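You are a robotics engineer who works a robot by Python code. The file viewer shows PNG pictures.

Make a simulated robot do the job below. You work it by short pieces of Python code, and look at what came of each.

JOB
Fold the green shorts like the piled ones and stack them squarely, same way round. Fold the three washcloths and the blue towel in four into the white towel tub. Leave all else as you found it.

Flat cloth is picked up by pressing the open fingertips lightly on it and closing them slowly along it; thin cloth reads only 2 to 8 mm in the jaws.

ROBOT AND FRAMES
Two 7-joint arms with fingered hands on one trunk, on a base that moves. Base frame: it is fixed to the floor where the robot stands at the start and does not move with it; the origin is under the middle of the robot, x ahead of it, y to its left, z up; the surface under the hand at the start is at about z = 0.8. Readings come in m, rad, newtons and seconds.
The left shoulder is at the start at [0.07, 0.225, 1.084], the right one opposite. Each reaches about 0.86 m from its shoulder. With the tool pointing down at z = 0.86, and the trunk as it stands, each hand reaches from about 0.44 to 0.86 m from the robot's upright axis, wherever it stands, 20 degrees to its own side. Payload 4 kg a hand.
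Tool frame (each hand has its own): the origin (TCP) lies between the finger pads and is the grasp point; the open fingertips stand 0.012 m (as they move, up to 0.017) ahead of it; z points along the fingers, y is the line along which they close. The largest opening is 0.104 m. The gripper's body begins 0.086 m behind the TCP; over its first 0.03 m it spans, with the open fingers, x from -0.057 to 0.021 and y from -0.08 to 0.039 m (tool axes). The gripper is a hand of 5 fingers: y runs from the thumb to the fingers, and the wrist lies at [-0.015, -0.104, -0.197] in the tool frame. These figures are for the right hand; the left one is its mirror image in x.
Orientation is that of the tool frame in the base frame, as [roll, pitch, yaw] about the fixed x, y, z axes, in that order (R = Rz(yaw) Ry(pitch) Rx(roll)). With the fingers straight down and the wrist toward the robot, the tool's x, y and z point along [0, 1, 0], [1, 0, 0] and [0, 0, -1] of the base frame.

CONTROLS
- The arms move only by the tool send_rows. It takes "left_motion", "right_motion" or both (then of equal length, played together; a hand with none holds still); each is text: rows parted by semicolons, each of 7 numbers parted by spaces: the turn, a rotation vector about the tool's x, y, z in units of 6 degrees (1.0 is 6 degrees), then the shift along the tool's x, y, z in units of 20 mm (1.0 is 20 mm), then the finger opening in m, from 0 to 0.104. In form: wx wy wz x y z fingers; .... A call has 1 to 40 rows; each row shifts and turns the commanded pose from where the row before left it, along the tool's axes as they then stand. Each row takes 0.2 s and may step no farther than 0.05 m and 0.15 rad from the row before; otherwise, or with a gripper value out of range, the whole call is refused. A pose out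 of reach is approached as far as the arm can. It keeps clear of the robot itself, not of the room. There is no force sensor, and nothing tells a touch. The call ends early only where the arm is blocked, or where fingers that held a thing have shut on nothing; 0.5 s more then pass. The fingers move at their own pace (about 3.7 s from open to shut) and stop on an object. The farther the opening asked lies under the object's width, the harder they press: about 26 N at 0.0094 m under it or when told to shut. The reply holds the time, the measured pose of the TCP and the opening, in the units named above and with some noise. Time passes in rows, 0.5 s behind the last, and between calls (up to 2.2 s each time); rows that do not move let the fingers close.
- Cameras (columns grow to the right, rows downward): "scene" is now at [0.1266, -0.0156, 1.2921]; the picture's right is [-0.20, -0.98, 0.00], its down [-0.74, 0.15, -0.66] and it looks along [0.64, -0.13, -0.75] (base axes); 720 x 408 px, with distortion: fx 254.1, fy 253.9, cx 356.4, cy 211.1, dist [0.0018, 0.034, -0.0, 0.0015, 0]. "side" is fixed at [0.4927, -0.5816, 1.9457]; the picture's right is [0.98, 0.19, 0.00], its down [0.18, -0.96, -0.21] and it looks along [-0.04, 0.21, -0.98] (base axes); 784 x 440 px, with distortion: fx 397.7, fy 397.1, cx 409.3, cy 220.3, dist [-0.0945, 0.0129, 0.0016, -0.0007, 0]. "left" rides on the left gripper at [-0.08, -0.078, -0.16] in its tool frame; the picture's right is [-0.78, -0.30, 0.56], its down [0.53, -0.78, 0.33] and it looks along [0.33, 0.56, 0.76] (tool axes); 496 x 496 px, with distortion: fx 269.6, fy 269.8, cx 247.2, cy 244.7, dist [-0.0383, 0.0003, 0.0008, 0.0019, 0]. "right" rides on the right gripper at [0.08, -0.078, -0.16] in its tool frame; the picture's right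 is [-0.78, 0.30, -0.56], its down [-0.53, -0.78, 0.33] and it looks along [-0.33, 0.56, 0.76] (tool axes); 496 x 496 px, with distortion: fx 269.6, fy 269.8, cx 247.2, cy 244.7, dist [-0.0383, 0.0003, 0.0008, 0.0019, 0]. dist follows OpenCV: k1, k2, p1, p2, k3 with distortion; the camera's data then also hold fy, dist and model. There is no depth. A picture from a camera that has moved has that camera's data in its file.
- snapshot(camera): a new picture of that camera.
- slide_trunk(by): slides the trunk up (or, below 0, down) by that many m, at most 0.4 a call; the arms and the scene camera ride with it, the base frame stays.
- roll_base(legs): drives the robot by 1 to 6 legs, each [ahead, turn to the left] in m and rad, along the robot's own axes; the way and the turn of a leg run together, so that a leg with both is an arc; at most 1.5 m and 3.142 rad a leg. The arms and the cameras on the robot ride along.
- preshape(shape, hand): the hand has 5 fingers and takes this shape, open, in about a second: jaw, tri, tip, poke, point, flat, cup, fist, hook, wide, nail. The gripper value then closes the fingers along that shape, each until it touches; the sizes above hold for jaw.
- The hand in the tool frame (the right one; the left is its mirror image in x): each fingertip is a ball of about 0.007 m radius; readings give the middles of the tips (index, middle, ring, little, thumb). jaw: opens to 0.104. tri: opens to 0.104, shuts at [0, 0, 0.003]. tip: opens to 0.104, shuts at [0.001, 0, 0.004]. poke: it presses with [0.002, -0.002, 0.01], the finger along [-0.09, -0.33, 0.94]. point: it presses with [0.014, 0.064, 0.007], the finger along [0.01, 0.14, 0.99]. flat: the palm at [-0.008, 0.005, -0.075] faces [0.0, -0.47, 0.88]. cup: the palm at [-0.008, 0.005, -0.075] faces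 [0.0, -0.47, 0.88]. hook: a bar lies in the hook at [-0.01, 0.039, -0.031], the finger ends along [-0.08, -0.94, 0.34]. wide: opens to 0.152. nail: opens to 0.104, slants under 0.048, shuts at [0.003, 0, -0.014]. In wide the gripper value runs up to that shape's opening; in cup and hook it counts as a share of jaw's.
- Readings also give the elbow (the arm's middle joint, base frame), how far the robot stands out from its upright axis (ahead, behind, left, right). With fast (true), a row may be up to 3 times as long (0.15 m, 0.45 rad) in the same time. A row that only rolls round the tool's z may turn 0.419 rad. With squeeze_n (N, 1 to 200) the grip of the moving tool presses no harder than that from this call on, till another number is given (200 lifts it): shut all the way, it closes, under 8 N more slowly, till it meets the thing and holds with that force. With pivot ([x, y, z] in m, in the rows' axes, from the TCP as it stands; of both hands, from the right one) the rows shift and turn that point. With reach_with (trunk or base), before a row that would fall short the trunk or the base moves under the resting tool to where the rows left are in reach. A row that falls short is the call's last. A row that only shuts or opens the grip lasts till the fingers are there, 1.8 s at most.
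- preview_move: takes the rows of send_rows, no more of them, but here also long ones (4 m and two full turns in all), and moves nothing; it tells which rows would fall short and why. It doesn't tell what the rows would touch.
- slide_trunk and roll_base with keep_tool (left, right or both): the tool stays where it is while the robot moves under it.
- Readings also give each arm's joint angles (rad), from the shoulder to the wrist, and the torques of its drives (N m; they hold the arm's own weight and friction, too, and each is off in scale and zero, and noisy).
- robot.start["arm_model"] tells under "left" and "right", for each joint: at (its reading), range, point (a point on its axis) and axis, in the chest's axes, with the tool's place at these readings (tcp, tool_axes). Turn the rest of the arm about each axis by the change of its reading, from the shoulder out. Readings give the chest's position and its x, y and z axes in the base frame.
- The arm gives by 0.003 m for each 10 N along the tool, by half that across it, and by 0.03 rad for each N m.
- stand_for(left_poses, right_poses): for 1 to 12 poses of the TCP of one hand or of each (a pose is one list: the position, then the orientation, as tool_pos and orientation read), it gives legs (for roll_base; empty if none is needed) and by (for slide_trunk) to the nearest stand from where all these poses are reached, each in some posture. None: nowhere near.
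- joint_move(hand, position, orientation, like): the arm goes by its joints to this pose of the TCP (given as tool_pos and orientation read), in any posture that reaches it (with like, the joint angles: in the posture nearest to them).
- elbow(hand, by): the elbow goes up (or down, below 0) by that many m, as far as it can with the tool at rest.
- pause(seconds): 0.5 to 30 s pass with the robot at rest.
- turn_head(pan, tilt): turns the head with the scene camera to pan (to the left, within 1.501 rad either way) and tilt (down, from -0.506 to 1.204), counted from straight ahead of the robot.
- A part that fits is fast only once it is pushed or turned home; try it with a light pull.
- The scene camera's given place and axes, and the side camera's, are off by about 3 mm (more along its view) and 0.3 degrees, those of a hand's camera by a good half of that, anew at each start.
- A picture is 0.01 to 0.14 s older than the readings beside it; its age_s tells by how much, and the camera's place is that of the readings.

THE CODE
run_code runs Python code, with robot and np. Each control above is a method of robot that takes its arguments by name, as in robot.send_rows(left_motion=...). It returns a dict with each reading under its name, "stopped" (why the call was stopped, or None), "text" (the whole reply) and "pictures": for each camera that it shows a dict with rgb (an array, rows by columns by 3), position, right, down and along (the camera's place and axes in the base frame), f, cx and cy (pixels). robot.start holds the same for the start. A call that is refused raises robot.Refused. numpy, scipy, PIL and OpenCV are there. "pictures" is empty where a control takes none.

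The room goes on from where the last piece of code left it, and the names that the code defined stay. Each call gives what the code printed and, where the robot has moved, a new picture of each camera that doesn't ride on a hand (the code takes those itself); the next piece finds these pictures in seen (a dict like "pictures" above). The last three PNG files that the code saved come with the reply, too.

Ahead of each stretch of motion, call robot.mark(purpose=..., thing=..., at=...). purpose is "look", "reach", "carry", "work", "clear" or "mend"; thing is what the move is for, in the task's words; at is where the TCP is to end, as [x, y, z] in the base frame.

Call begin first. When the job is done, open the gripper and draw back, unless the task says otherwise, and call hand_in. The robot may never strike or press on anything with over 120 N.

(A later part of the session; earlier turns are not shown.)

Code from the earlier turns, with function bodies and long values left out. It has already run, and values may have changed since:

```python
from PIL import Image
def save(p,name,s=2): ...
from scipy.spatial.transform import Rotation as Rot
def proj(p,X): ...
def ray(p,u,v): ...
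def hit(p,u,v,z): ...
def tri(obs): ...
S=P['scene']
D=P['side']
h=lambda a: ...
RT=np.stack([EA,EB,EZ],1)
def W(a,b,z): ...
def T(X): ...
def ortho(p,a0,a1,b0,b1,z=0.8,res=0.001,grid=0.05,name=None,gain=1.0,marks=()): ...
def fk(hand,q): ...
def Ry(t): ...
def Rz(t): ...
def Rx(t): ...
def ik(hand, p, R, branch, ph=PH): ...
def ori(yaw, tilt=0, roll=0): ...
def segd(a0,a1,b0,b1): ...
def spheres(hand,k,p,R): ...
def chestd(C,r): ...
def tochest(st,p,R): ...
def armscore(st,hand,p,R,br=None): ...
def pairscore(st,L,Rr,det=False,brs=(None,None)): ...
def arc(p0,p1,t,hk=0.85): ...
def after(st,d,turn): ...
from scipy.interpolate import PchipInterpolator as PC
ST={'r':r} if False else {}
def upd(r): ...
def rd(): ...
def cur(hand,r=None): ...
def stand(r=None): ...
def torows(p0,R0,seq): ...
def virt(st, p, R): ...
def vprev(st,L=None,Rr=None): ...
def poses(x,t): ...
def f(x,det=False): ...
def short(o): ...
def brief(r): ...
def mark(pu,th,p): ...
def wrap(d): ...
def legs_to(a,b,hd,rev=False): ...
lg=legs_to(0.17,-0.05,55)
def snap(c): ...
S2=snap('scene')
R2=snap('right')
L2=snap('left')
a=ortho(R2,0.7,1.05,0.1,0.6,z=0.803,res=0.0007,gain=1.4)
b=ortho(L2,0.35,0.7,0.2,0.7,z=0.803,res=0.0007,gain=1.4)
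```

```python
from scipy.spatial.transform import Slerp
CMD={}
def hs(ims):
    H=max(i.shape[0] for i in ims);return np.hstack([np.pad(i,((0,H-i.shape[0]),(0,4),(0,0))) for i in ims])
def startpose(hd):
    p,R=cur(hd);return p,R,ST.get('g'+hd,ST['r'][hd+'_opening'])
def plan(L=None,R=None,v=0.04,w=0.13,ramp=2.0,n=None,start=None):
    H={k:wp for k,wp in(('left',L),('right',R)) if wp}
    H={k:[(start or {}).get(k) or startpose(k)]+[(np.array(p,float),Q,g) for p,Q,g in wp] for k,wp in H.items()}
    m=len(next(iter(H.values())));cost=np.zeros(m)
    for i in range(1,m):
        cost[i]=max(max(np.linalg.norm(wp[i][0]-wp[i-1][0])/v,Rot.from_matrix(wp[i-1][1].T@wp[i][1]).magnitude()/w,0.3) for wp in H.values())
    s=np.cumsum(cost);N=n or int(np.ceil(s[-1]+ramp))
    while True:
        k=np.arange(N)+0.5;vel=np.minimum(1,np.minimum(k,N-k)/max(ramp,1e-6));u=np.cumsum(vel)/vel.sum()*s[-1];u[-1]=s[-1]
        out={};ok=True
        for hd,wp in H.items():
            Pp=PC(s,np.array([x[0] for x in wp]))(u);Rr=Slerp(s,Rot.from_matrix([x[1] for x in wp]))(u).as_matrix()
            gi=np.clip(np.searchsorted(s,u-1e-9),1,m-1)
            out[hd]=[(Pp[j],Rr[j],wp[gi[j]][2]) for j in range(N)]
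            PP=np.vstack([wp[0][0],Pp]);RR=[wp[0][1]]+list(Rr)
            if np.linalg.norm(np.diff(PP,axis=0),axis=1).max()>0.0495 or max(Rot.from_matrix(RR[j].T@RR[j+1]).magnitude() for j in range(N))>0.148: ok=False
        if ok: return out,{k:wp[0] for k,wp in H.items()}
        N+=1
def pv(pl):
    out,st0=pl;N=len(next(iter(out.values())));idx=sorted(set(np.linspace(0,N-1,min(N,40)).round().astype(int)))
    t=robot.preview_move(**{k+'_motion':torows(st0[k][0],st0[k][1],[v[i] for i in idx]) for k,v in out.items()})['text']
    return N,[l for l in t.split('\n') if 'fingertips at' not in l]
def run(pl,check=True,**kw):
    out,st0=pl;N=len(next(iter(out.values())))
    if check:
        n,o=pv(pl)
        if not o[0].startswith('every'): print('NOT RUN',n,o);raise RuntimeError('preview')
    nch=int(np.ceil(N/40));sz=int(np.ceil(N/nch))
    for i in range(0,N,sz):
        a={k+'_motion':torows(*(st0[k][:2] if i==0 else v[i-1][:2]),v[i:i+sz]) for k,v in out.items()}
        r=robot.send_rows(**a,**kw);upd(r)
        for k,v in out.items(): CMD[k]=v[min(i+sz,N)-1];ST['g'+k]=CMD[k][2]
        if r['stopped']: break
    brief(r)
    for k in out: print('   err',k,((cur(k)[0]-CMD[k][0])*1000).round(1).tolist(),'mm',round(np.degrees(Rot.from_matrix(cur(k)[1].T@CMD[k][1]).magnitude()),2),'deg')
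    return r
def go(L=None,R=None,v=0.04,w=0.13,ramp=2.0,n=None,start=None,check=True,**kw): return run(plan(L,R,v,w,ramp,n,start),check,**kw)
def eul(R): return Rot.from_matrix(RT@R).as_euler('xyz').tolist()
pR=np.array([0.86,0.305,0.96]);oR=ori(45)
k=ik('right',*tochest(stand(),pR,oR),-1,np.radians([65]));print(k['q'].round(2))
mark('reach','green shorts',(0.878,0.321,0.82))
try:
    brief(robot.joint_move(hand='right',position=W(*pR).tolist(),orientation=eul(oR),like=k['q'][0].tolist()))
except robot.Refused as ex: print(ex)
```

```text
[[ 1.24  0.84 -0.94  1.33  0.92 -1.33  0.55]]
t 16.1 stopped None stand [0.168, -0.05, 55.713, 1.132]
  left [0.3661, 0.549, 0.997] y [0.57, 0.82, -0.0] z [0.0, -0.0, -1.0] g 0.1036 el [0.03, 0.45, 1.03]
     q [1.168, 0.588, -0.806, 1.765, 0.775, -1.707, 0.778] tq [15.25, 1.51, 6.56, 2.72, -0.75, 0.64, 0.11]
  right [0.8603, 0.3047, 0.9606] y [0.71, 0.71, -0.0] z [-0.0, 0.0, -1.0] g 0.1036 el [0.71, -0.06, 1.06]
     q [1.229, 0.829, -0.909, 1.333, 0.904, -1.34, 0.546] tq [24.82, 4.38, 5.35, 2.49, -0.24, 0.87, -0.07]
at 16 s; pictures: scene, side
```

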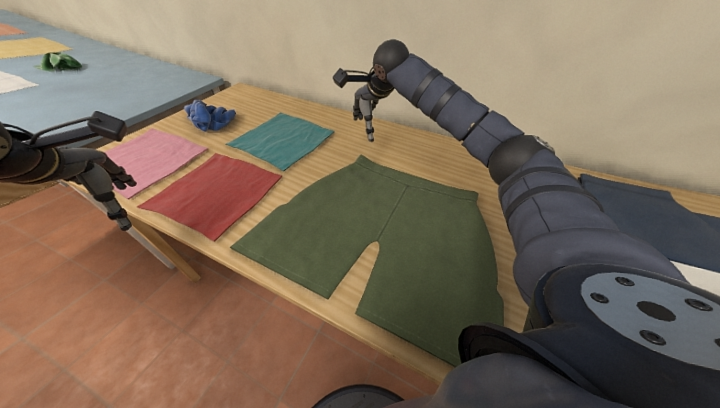

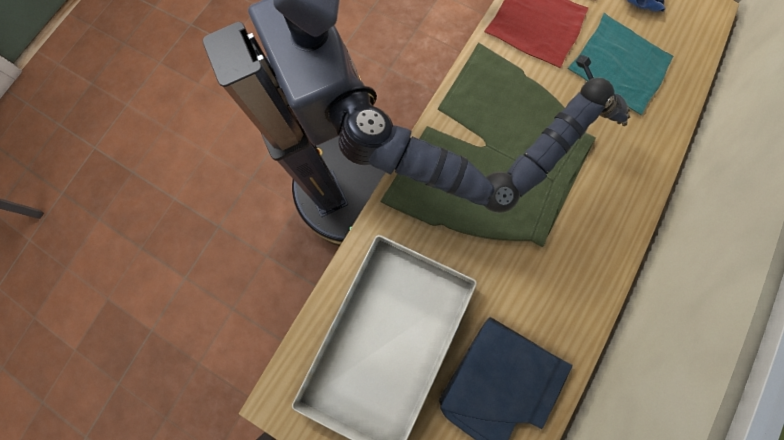

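```python
R3=snap('right')
gL=np.array([0.463,0.440]);gR=np.array([0.878,0.320]);oL=ori(-45)
mark('reach','green shorts',(*gL,0.84))
go(L=[((0.44,0.465,0.91),ori(-10),0.045),((*gL,0.84),oL,0.045)],R=[((0.873,0.316,0.90),oR,0.045),((*gR,0.85),oR,0.045)])
print(ST['r']['left_fingertips'],ST['r']['right_fingertips'])
R4=snap('right');L4=snap('left')
Image.fromarray(np.hstack([L4['rgb'],R4['rgb']])).resize((1488,744),Image.LANCZOS).save('hands.png')
a=ortho(R4,0.75,1.0,0.2,0.45,z=0.805,res=0.0004,gain=1.4);b=ortho(L4,0.36,0.61,0.3,0.55,z=0.803,res=0.0004,gain=1.4)
Image.fromarray(hs([b,a])).save('o3.png')
```

```text
t 19.8 stopped None stand [0.168, -0.05, 55.717, 1.132]
  left [0.4635, 0.4394, 0.8397] y [0.71, -0.71, 0.0] z [0.0, -0.0, -1.0] g 0.0442 el [0.11, 0.41, 0.98]
     q [1.049, 0.297, -0.913, 1.196, 1.489, -1.473, -1.068] tq [18.4, 0.32, 6.45, 4.65, 0.29, 0.52, 0.19]
  right [0.8776, 0.3202, 0.849] y [0.71, 0.71, -0.0] z [-0.0, 0.0, -1.0] g 0.0448 el [0.7, -0.05, 1.02]
     q [1.073, 0.752, -0.929, 1.162, 0.827, -1.101, 0.518] tq [26.84, 5.13, 4.82, 3.71, -0.19, 1.07, -0.11]
   err left [0.5, -0.6, -0.3] mm 0.25 deg
   err right [-0.4, 0.2, -1.0] mm 0.14 deg
[[-0.0056, 0.029, 0.0041], [0.0119, 0.0301, 0.0044], [0.0266, 0.0305, 0.0004], [0.0418, 0.0314, -0.0122], [-0.001, -0.03, 0.0038]] [[0.0066, 0.0285, 0.0042], [-0.0109, 0.0282, 0.0039], [-0.0268, 0.0297, 0.0002], [-0.0426, 0.0322, -0.0118], [-0.0002, -0.03, 0.0031]]
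at 20 s; pictures: scene, side, hands.png, o3.png
```

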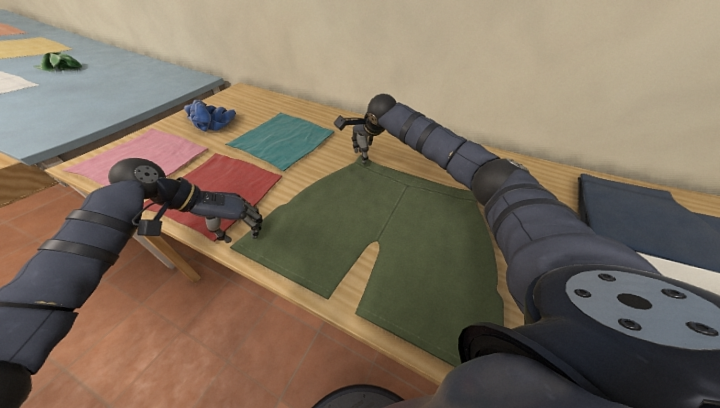

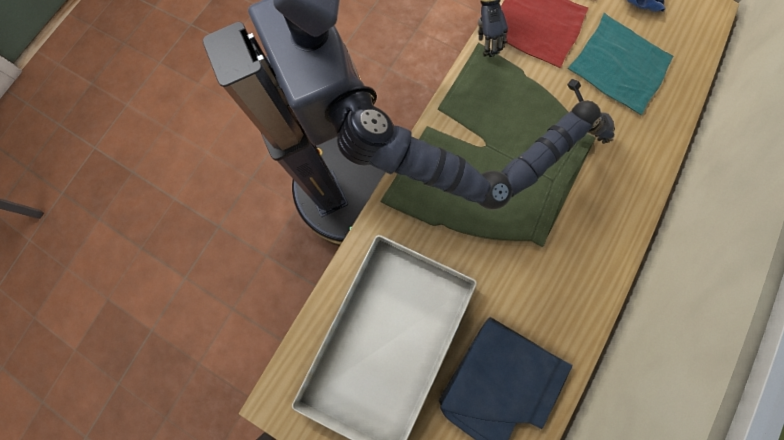

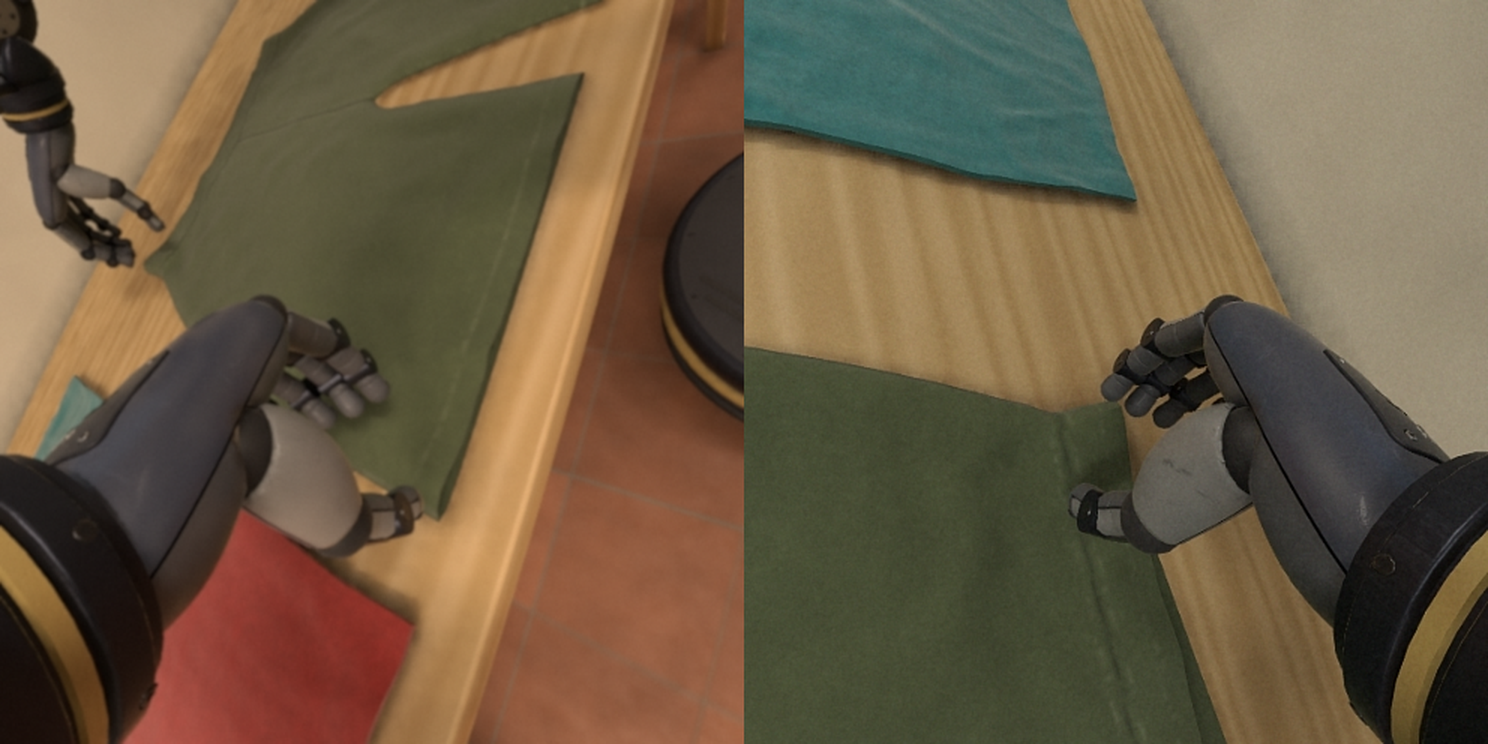

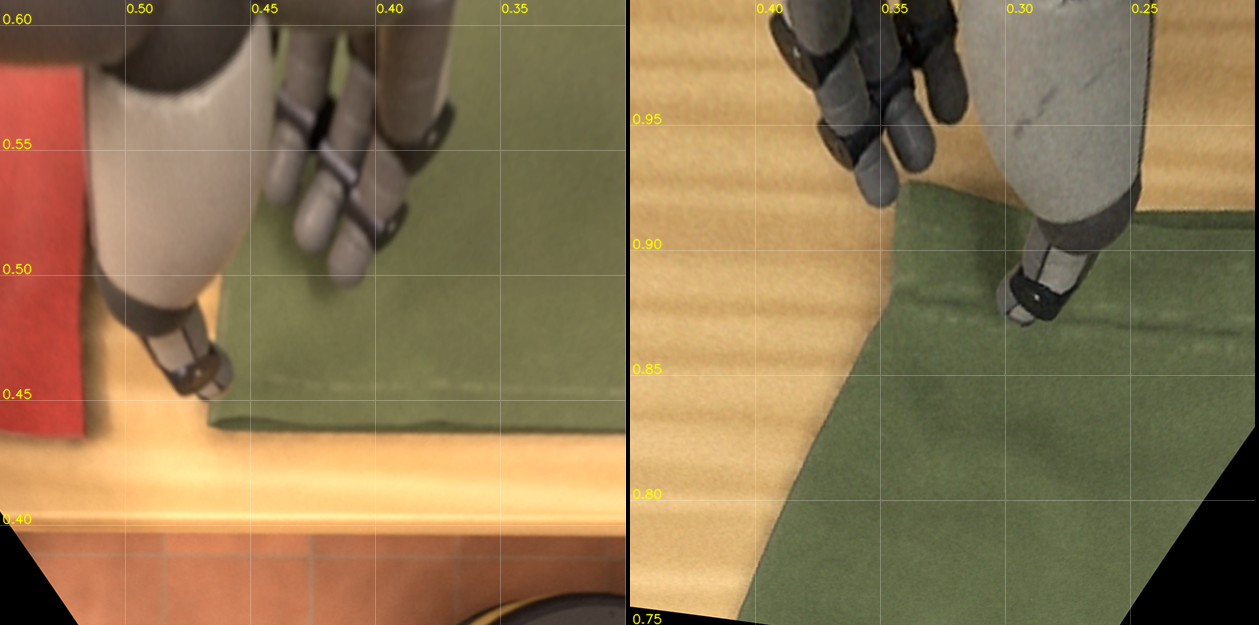

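```python
gL=np.array([0.467,0.435]);gR=np.array([0.881,0.318])
mark('reach','green shorts',(*gL,0.812))
go(L=[((*gL,0.815),oL,0.045)],R=[((*gR,0.815),oR,0.045)],v=0.012,ramp=1)
print(ST['r']['left_fingertips'],ST['r']['right_fingertips'])
def hands(name='hands.png'):
    l=snap('left');r=snap('right');Image.fromarray(np.hstack([l['rgb'],r['rgb']])).resize((1488,744),Image.LANCZOS).save(name);return l,r
L5,R5=hands()
```

```text
t 20.8 stopped None stand [0.168, -0.05, 55.717, 1.132]
  left [0.467, 0.436, 0.8149] y [0.71, -0.71, -0.01] z [-0.0, 0.0, -1.0] g 0.0442 el [0.12, 0.41, 0.97]
     q [1.019, 0.281, -0.929, 1.171, 1.461, -1.438, -1.093] tq [17.15, -0.48, 5.81, 4.34, 0.3, 0.46, -0.11]
  right [0.8814, 0.3174, 0.8149] y [0.71, 0.71, -0.0] z [0.0, -0.01, -1.0] g 0.0448 el [0.69, -0.05, 1.01]
     q [1.028, 0.733, -0.934, 1.114, 0.808, -1.033, 0.506] tq [26.12, 6.55, 4.39, 2.46, -0.2, 0.96, -0.08]
   err left [-0.0, 1.0, -0.1] mm 0.38 deg
   err right [0.4, -0.6, -0.1] mm 0.35 deg
[[-0.0056, 0.029, 0.0041], [0.0119, 0.0301, 0.0044], [0.0266, 0.0305, 0.0004], [0.0418, 0.0314, -0.0122], [-0.001, -0.03, 0.0038]] [[0.0066, 0.0285, 0.0042], [-0.0109, 0.0282, 0.0039], [-0.0268, 0.0297, 0.0002], [-0.0426, 0.0322, -0.0118], [-0.0002, -0.03, 0.0031]]
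at 21 s; pictures: scene, side, hands.png
```

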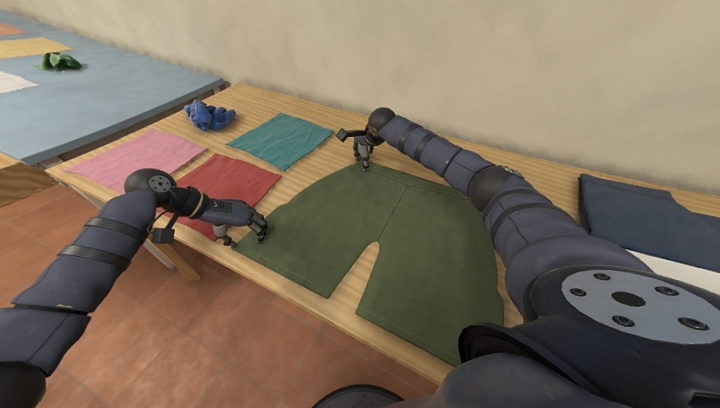

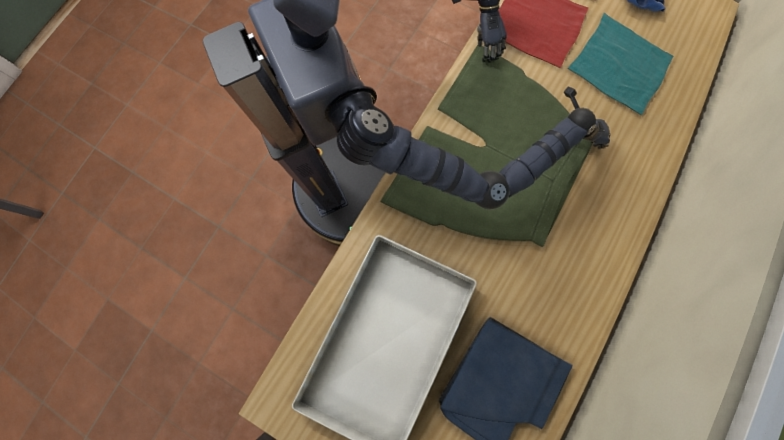

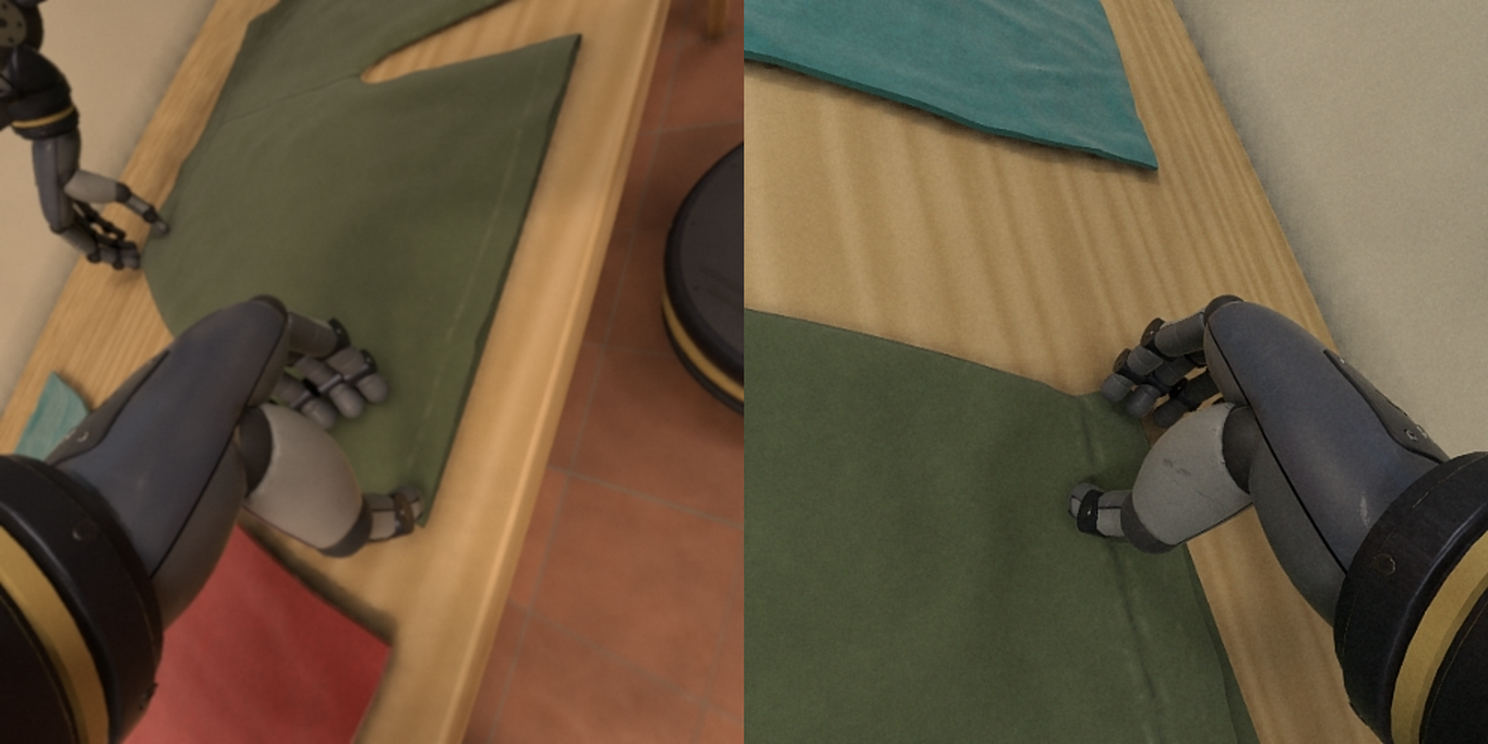

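```python
go(L=[((*gL,0.811),oL,0.045)],R=[((*gR,0.811),oR,0.045)],n=1,ramp=0)
print(ST['r']['left_fingertips'],ST['r']['right_fingertips'])
```

```text
t 21.5 stopped None stand [0.168, -0.051, 55.713, 1.132]
  left [0.4669, 0.4343, 0.8134] y [0.71, -0.71, 0.01] z [0.0, -0.0, -1.0] g 0.0442 el [0.12, 0.41, 0.97]
     q [1.012, 0.281, -0.923, 1.169, 1.466, -1.433, -1.1] tq [15.78, -0.06, 4.85, 4.57, 0.22, 0.28, 0.06]
  right [0.8813, 0.318, 0.8132] y [0.71, 0.71, 0.01] z [0.01, 0.01, -1.0] g 0.0452 el [0.69, -0.05, 1.01]
     q [1.018, 0.735, -0.93, 1.117, 0.799, -1.014, 0.515] tq [23.9, 5.3, 4.07, 2.74, -0.16, 0.84, -0.06]
   err left [-0.1, -0.7, 2.4] mm 0.32 deg
   err right [0.3, 0.0, 2.2] mm 0.61 deg
[[-0.0056, 0.029, 0.0041], [0.0119, 0.0301, 0.0044], [0.0266, 0.0305, 0.0004], [0.0418, 0.0314, -0.0122], [-0.001, -0.03, 0.0038]] [[0.0066, 0.0285, 0.0042], [-0.0109, 0.0282, 0.0039], [-0.0268, 0.0297, 0.0002], [-0.0426, 0.0322, -0.0118], [0.0003, -0.031, 0.0031]]
at 21 s; pictures: scene, side
```

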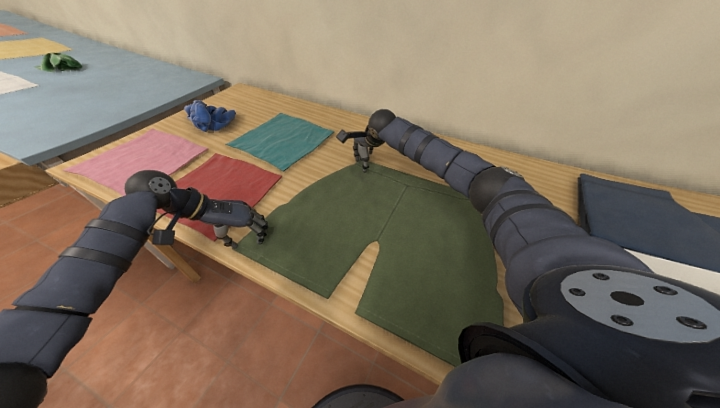

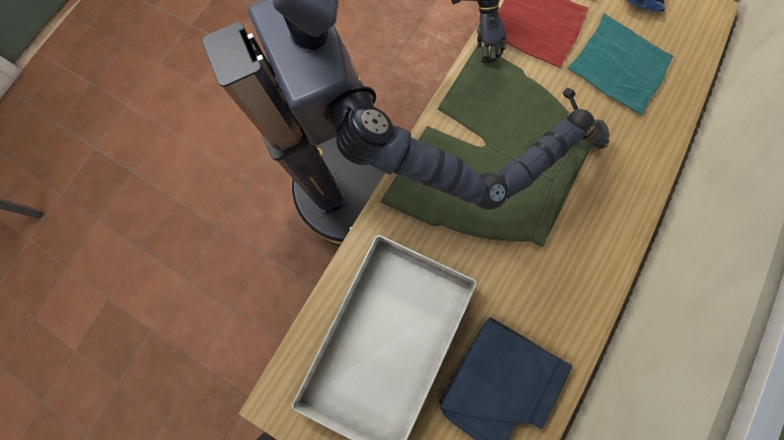

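```python
print(robot.preview_move(left_motion='0 0 0 0 0 0 0.045',right_motion='0 0 0 0 0 0 0.045')['text'])
mark('work','green shorts',(*gL,0.812))
rows='; '.join('0 0 0 0 0 0 %.3f'%g for g in(0.03,0.015,0.0,0.0))
r=brief(robot.send_rows(left_motion=rows,right_motion=rows));ST['gleft']=ST['gright']=0
print(r['left_fingertips'],r['right_fingertips'])
L5,R5=hands()
```

```text
every row is in reach
left fingertips at the last pose, as now bent (base frame): [[0.589, 0.232, 0.808], [0.605, 0.238, 0.808], [0.619, 0.245, 0.812], [0.634, 0.25, 0.824], [0.569, 0.287, 0.809]]
right fingertips at the last pose, as now bent (base frame): [[0.96, 0.034, 0.808], [0.967, 0.019, 0.808], [0.975, 0.005, 0.812], [0.984, -0.008, 0.824], [0.909, 0.002, 0.808]]
t 25.4 stopped stopped in row 4 (left hand): the held thing left the tool; the commanded pose is now the measured one stand [0.168, -0.05, 55.713, 1.132]
  left [0.4668, 0.4344, 0.812] y [0.71, -0.71, 0.0] z [-0.0, -0.0, -1.0] g 0.0 el [0.12, 0.41, 0.97]
     q [1.011, 0.281, -0.925, 1.169, 1.464, -1.433, -1.1] tq [17.18, -0.03, 5.4, 4.61, 0.18, 0.54, 0.15]
  right [0.8809, 0.319, 0.8141] y [0.71, 0.71, 0.01] z [0.01, 0.01, -1.0] g 0.0 el [0.69, -0.05, 1.01]
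     q [1.019, 0.735, -0.93, 1.119, 0.799, -1.019, 0.515] tq [25.04, 4.98, 4.03, 2.58, -0.18, 0.62, -0.18]
[[-0.0037, 0.0007, 0.0011], [0.013, 0.0044, 0.0015], [0.0269, 0.001, 0.0011], [0.0418, 0.0046, -0.0118], [0.0023, 0.0138, -0.0066]] [[0.0067, 0.0028, 0.0044], [-0.0122, 0.0015, 0.0043], [-0.0274, -0.0012, 0.0012], [-0.0435, 0.0018, -0.0122], [-0.0025, 0.002, 0.003]]
at 25 s; pictures: scene, side, hands.png
```

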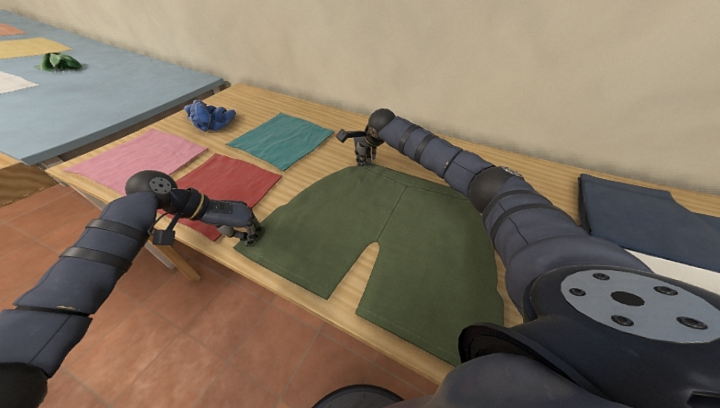

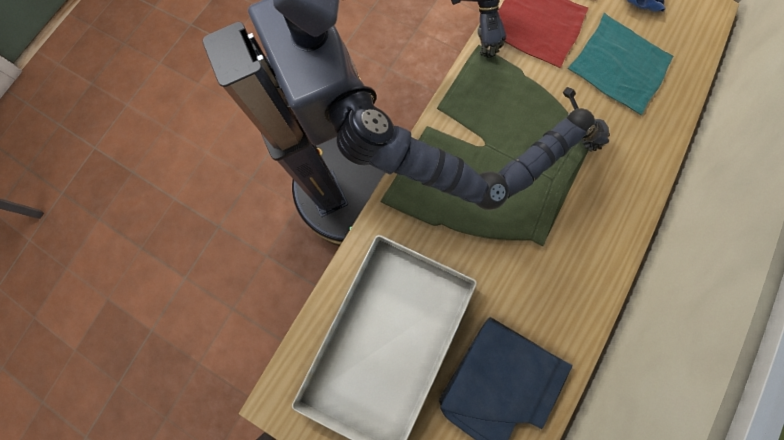

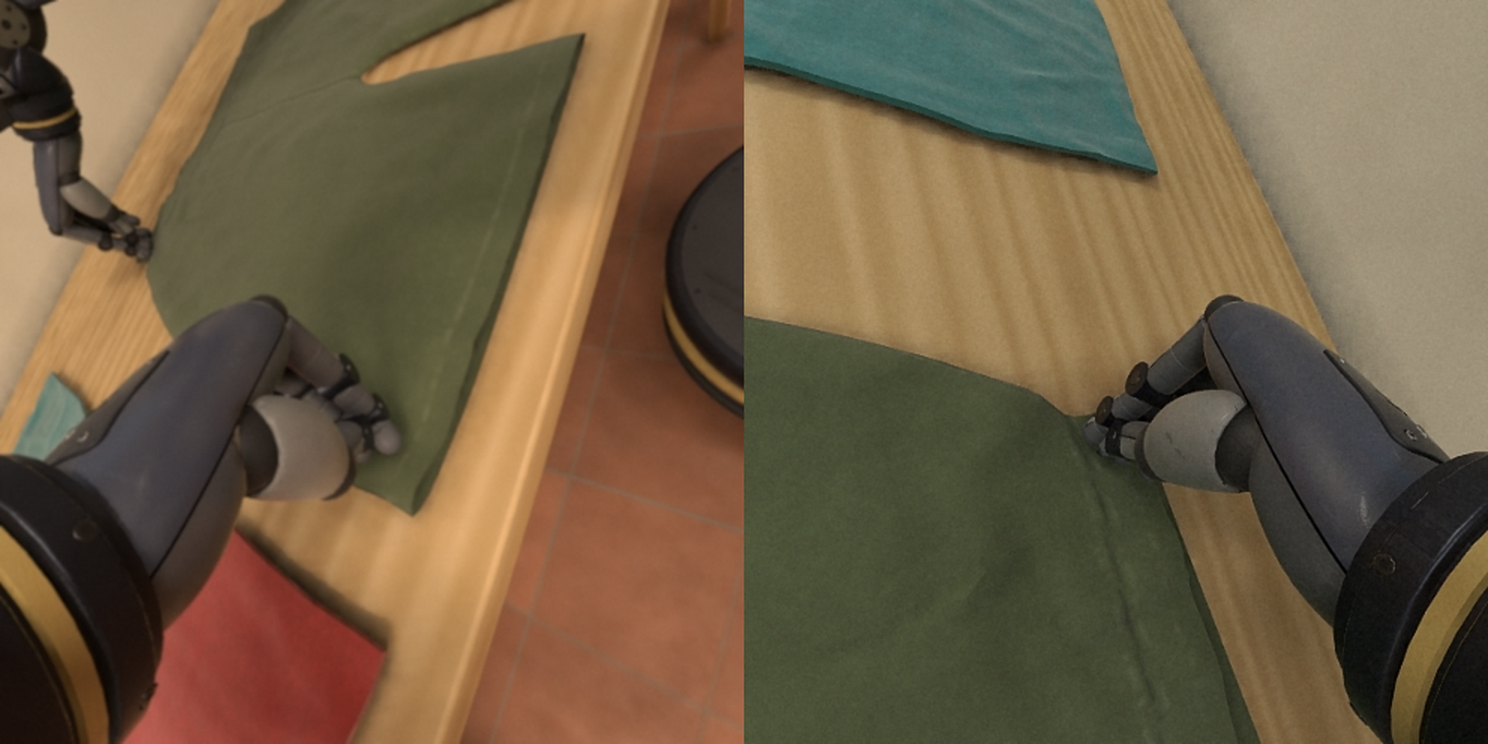

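```python
def crop(p,u0,v0,u1,v1,s=5,gain=1.6):
    im=np.clip(p['rgb'][v0:v1,u0:u1].astype(float)*gain,0,255).astype(np.uint8)
    return np.array(Image.fromarray(im).resize((int((u1-u0)*s),int((v1-v0)*s)),Image.LANCZOS))
Image.fromarray(hs([crop(L5,170,220,320,370),crop(R5,180,220,330,370,gain=2)])).save('z.png')
Image.fromarray(hs([crop(L5,50,120,140,210,8),crop(seen['scene'],335,125,395,185,12)])).save('z2.png')
```

```text
at 25 s; pictures: z.png, z2.png
```

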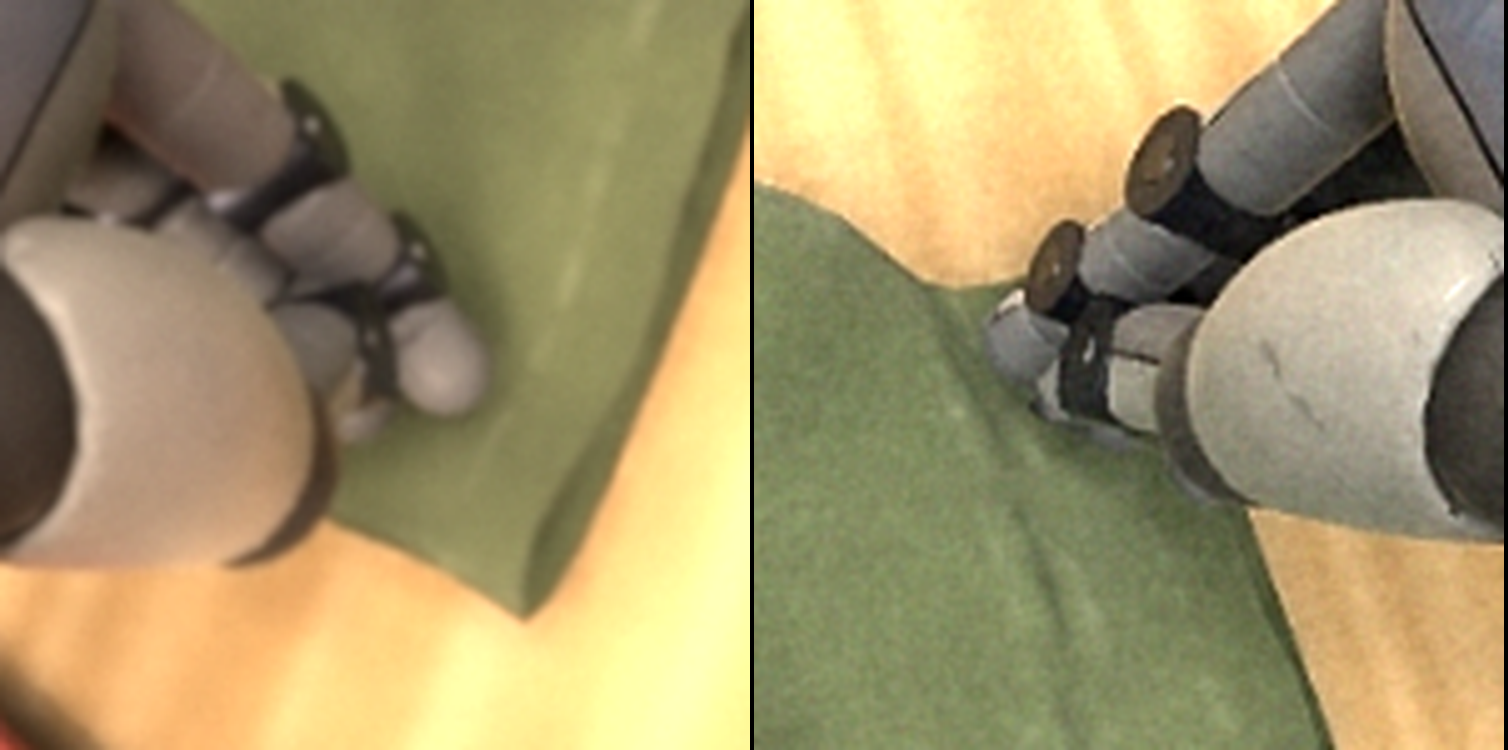

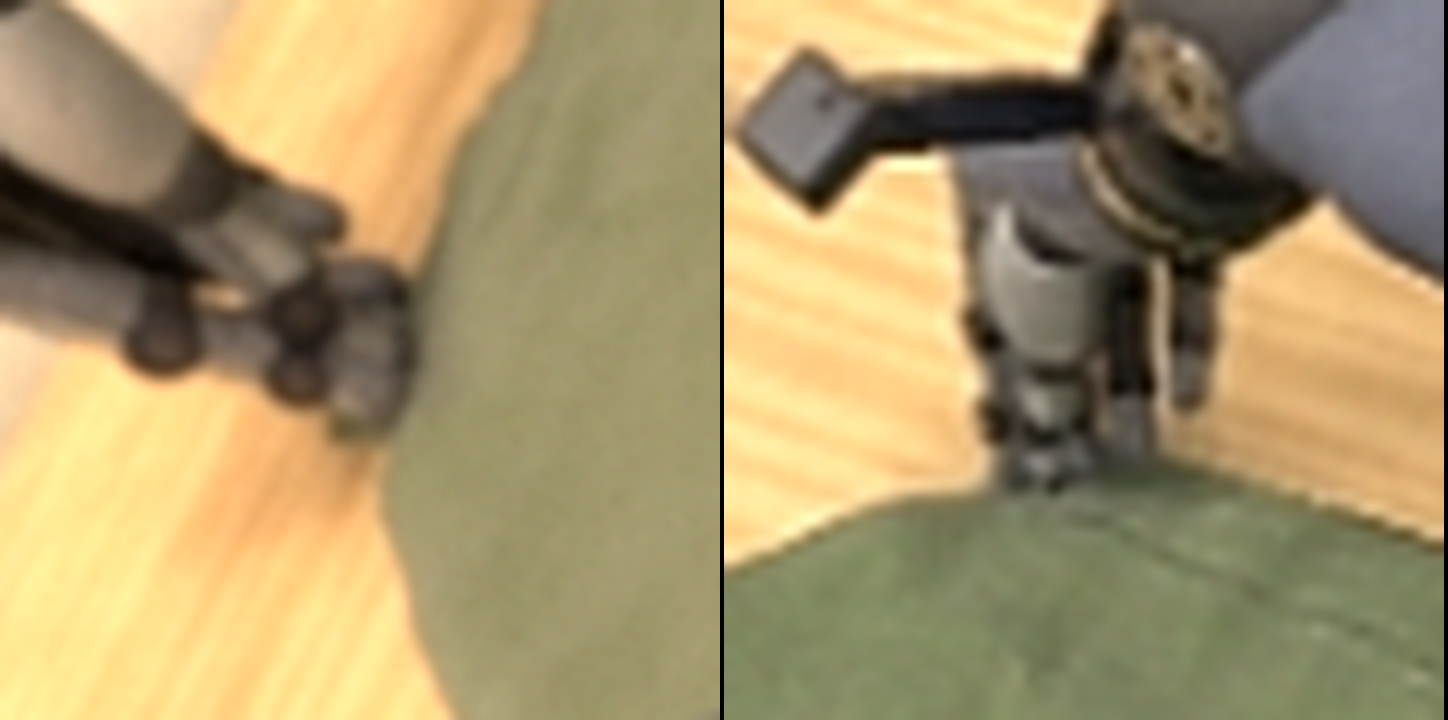

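```python
gL=np.array([0.474,0.428])
mark('mend','green shorts',(*gL,0.83))
go(L=[((0.468,0.434,0.828),oL,0.0),((*gL,0.835),oL,0.07)],R=[((*gR,0.828),oR,0.0),((*gR,0.84),oR,0.0)],n=5,ramp=1)
print(ST['r']['left_fingertips'],ST['r']['right_fingertips'])
L5,R5=hands()
```

```text
t 26.9 stopped None stand [0.168, -0.05, 55.713, 1.132]
  left [0.4742, 0.4278, 0.8347] y [0.71, -0.71, 0.0] z [-0.0, -0.0, -1.0] g 0.0714 el [0.12, 0.41, 0.98]
     q [1.04, 0.267, -0.918, 1.196, 1.466, -1.459, -1.049] tq [16.93, -0.13, 6.22, 4.57, 0.43, 0.47, 0.08]
  right [0.8809, 0.318, 0.8391] y [0.71, 0.71, -0.0] z [-0.0, 0.0, -1.0] g 0.0 el [0.7, -0.05, 1.02]
     q [1.054, 0.747, -0.916, 1.145, 0.82, -1.08, 0.504] tq [26.93, 5.97, 4.44, 2.58, -0.18, 0.93, -0.1]
   err left [0.2, -0.2, -0.3] mm 0.17 deg
   err right [-0.1, -0.0, -0.9] mm 0.19 deg
[[-0.006, 0.0418, 0.0036], [0.0107, 0.0419, 0.0045], [0.0272, 0.0432, 0.0003], [0.0435, 0.0447, -0.0134], [0.0016, -0.0427, 0.0031]] [[0.0072, 0.0022, 0.0034], [-0.0123, 0.0043, 0.0046], [-0.0271, 0.003, 0.0005], [-0.0424, 0.0069, -0.0127], [-0.0021, -0.0047, 0.0015]]
at 27 s; pictures: scene, side, hands.png
```

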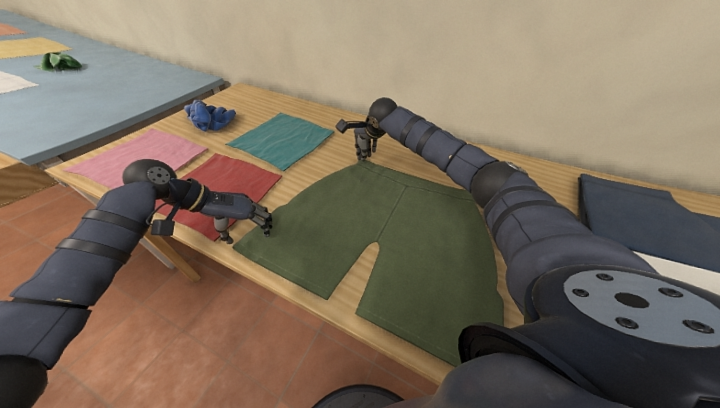

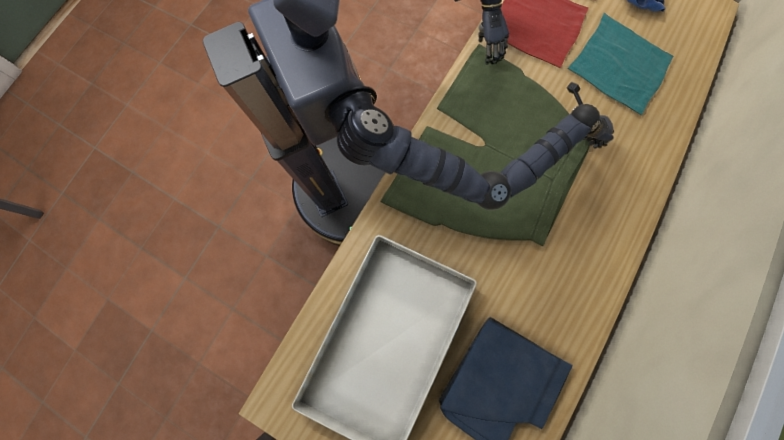

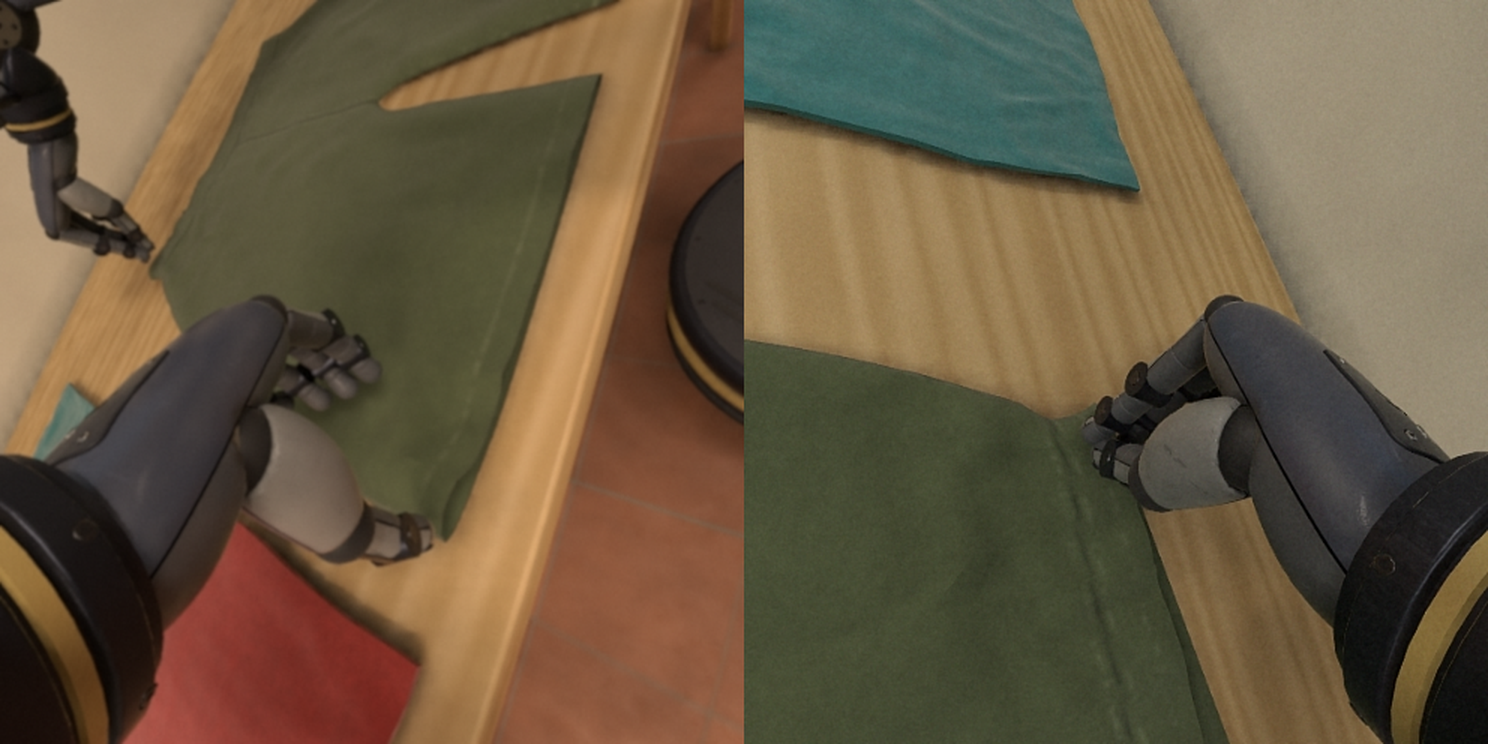

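```python
gL=np.array([0.480,0.424]);gR=np.array([0.866,0.306])
mark('mend','green shorts',(*gL,0.812))
go(L=[((*gL,0.825),oL,0.08),((*gL,0.811),oL,0.08)],R=[((0.872,0.311,0.84),oR,0.08),((*gR,0.836),oR,0.08)],n=5,ramp=1)
ims=[crop(snap('left'),170,200,330,400,3)]
for g in(0.06,0.04,0.025):
    r=upd(robot.send_rows(left_motion='0 0 0 0 0 0 %.3f'%g));print(r['t'],r['stopped'],r['left_opening'],r['left_tool_pos'][2],r['left_fingertips'],r['left_joint torques'])
    ims.append(crop(snap('left'),170,200,330,400,3))
ST['gleft']=g
Image.fromarray(hs(ims)).save('z.png')
```

```text
t 28.8 stopped None stand [0.168, -0.05, 55.721, 1.132]
  left [0.4804, 0.4242, 0.8131] y [0.71, -0.71, 0.01] z [0.01, -0.0, -1.0] g 0.08 el [0.13, 0.4, 0.97]
     q [1.014, 0.244, -0.929, 1.157, 1.447, -1.424, -1.082] tq [15.55, -0.67, 4.65, 4.72, -0.04, 0.55, 0.23]
  right [0.8661, 0.3058, 0.8354] y [0.71, 0.71, -0.0] z [-0.0, 0.0, -1.0] g 0.08 el [0.7, -0.07, 1.01]
     q [1.007, 0.794, -0.911, 1.255, 0.805, -1.1, 0.565] tq [25.49, 5.95, 4.89, 2.89, -0.12, 0.92, -0.1]
   err left [0.4, 0.2, 2.1] mm 0.35 deg
   err right [0.1, -0.2, -0.6] mm 0.19 deg
30.1 None 0.0436 0.813 [[-0.0056, 0.0267, 0.0028], [0.0111, 0.036, 0.0038], [0.0269, 0.0314, 0.0001], [0.042, 0.0336, -0.0119], [-0.0013, -0.0175, 0.0014]] [15.76, 0.45, 5.06, 3.69, -0.45, 0.01, 0.02]
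30.9 None 0.0372 0.8135 [[-0.0072, 0.0241, 0.0042], [0.011, 0.0299, 0.004], [0.027, 0.0223, 0.0011], [0.0421, 0.0253, -0.0121], [0.0006, -0.0229, 0.0027]] [16.54, 1.21, 4.38, 3.3, -0.44, 0.0, 0.02]
31.8 None 0.0208 0.8126 [[-0.004, 0.0144, 0.0034], [0.0111, 0.0168, 0.0027], [0.0272, 0.0175, 0.001], [0.0416, 0.0193, -0.0121], [-0.0008, -0.0011, -0.0026]] [16.08, 0.66, 4.95, 4.17, -0.25, 0.08, 0.04]
at 32 s; pictures: scene, side, z.png
```

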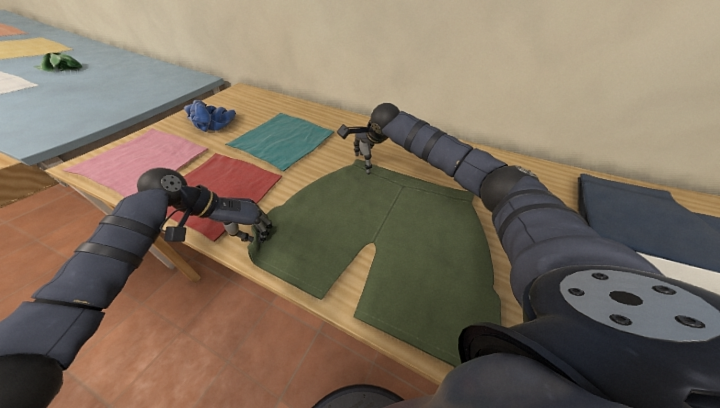

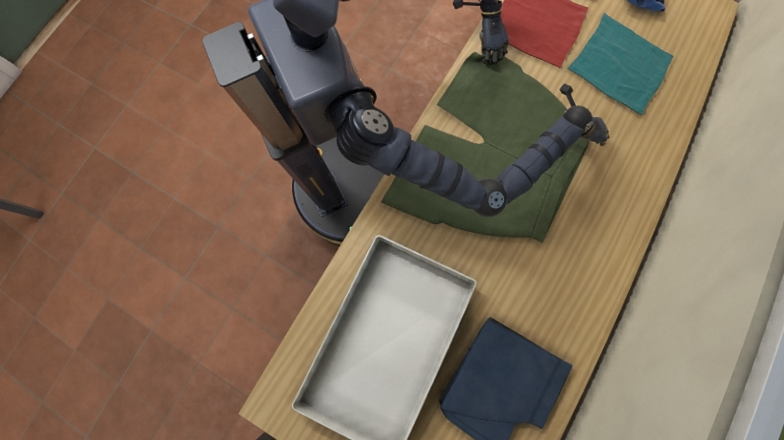

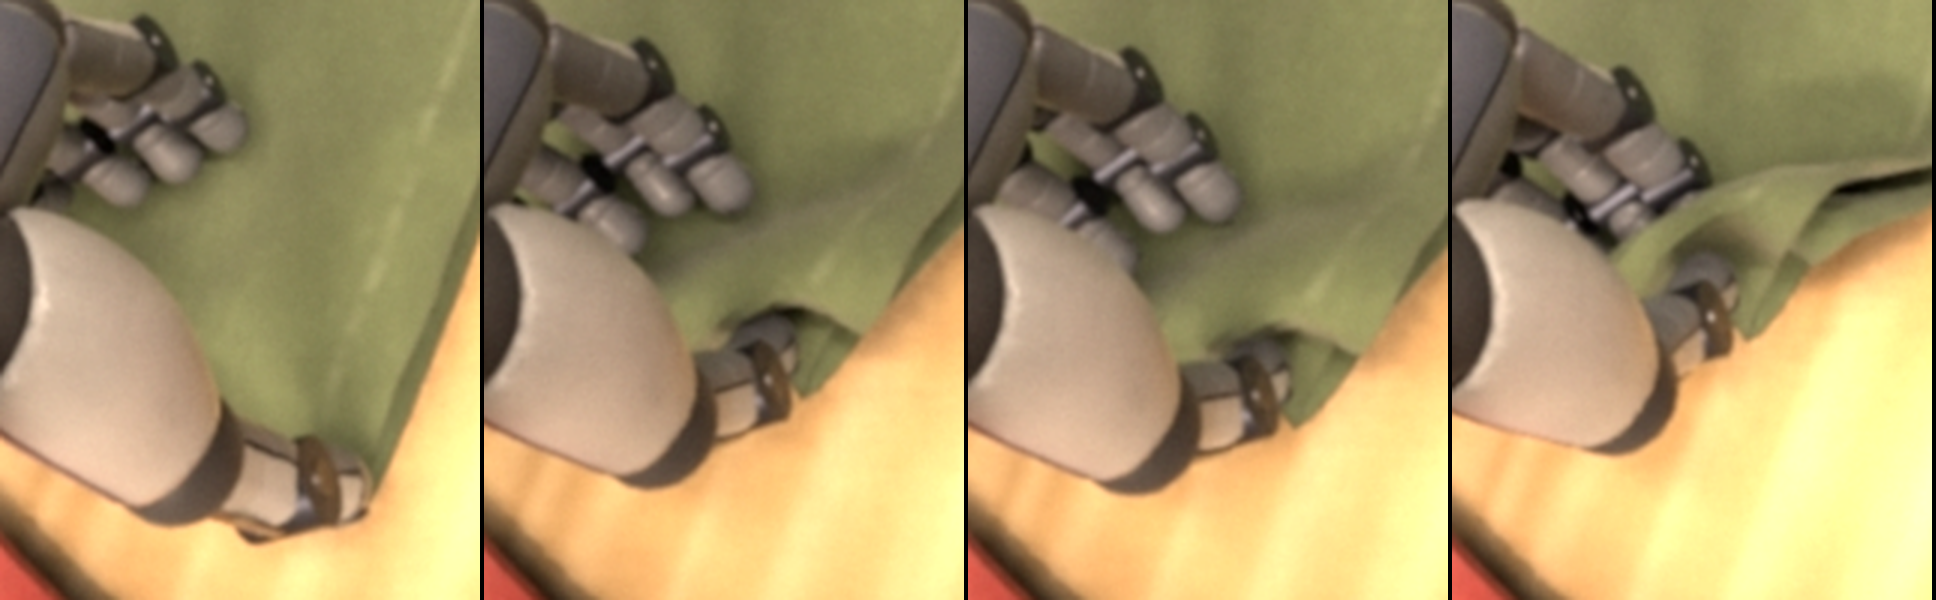

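```python
r=upd(robot.send_rows(left_motion='0 0 0 0 0 0 0.012; 0 0 0 0 0 0 0.0',squeeze_n=10));print(r['t'],r['stopped'],r['left_opening'],r['left_tool_pos'][2],r['left_fingertips'],r['left_joint torques'])
ST['gleft']=0
L5,R5=hands()
Image.fromarray(hs([crop(L5,170,200,330,400,4),crop(seen['scene'],220,200,300,280,10)])).save('z.png')
a=ortho(R5,0.75,1.0,0.2,0.45,z=0.805,res=0.0004,gain=1.4,name='o3.png')
```

```text
33.5 None 0.0136 0.8131 [[-0.0062, 0.0116, 0.0027], [0.011, 0.014, 0.0022], [0.027, 0.0101, 0.0014], [0.043, 0.0105, -0.0118], [-0.0008, -0.0053, -0.0002]] [15.58, 0.67, 5.14, 3.74, -0.54, -0.04, 0.09]
at 34 s; pictures: scene, side, hands.png, z.png, o3.png
```

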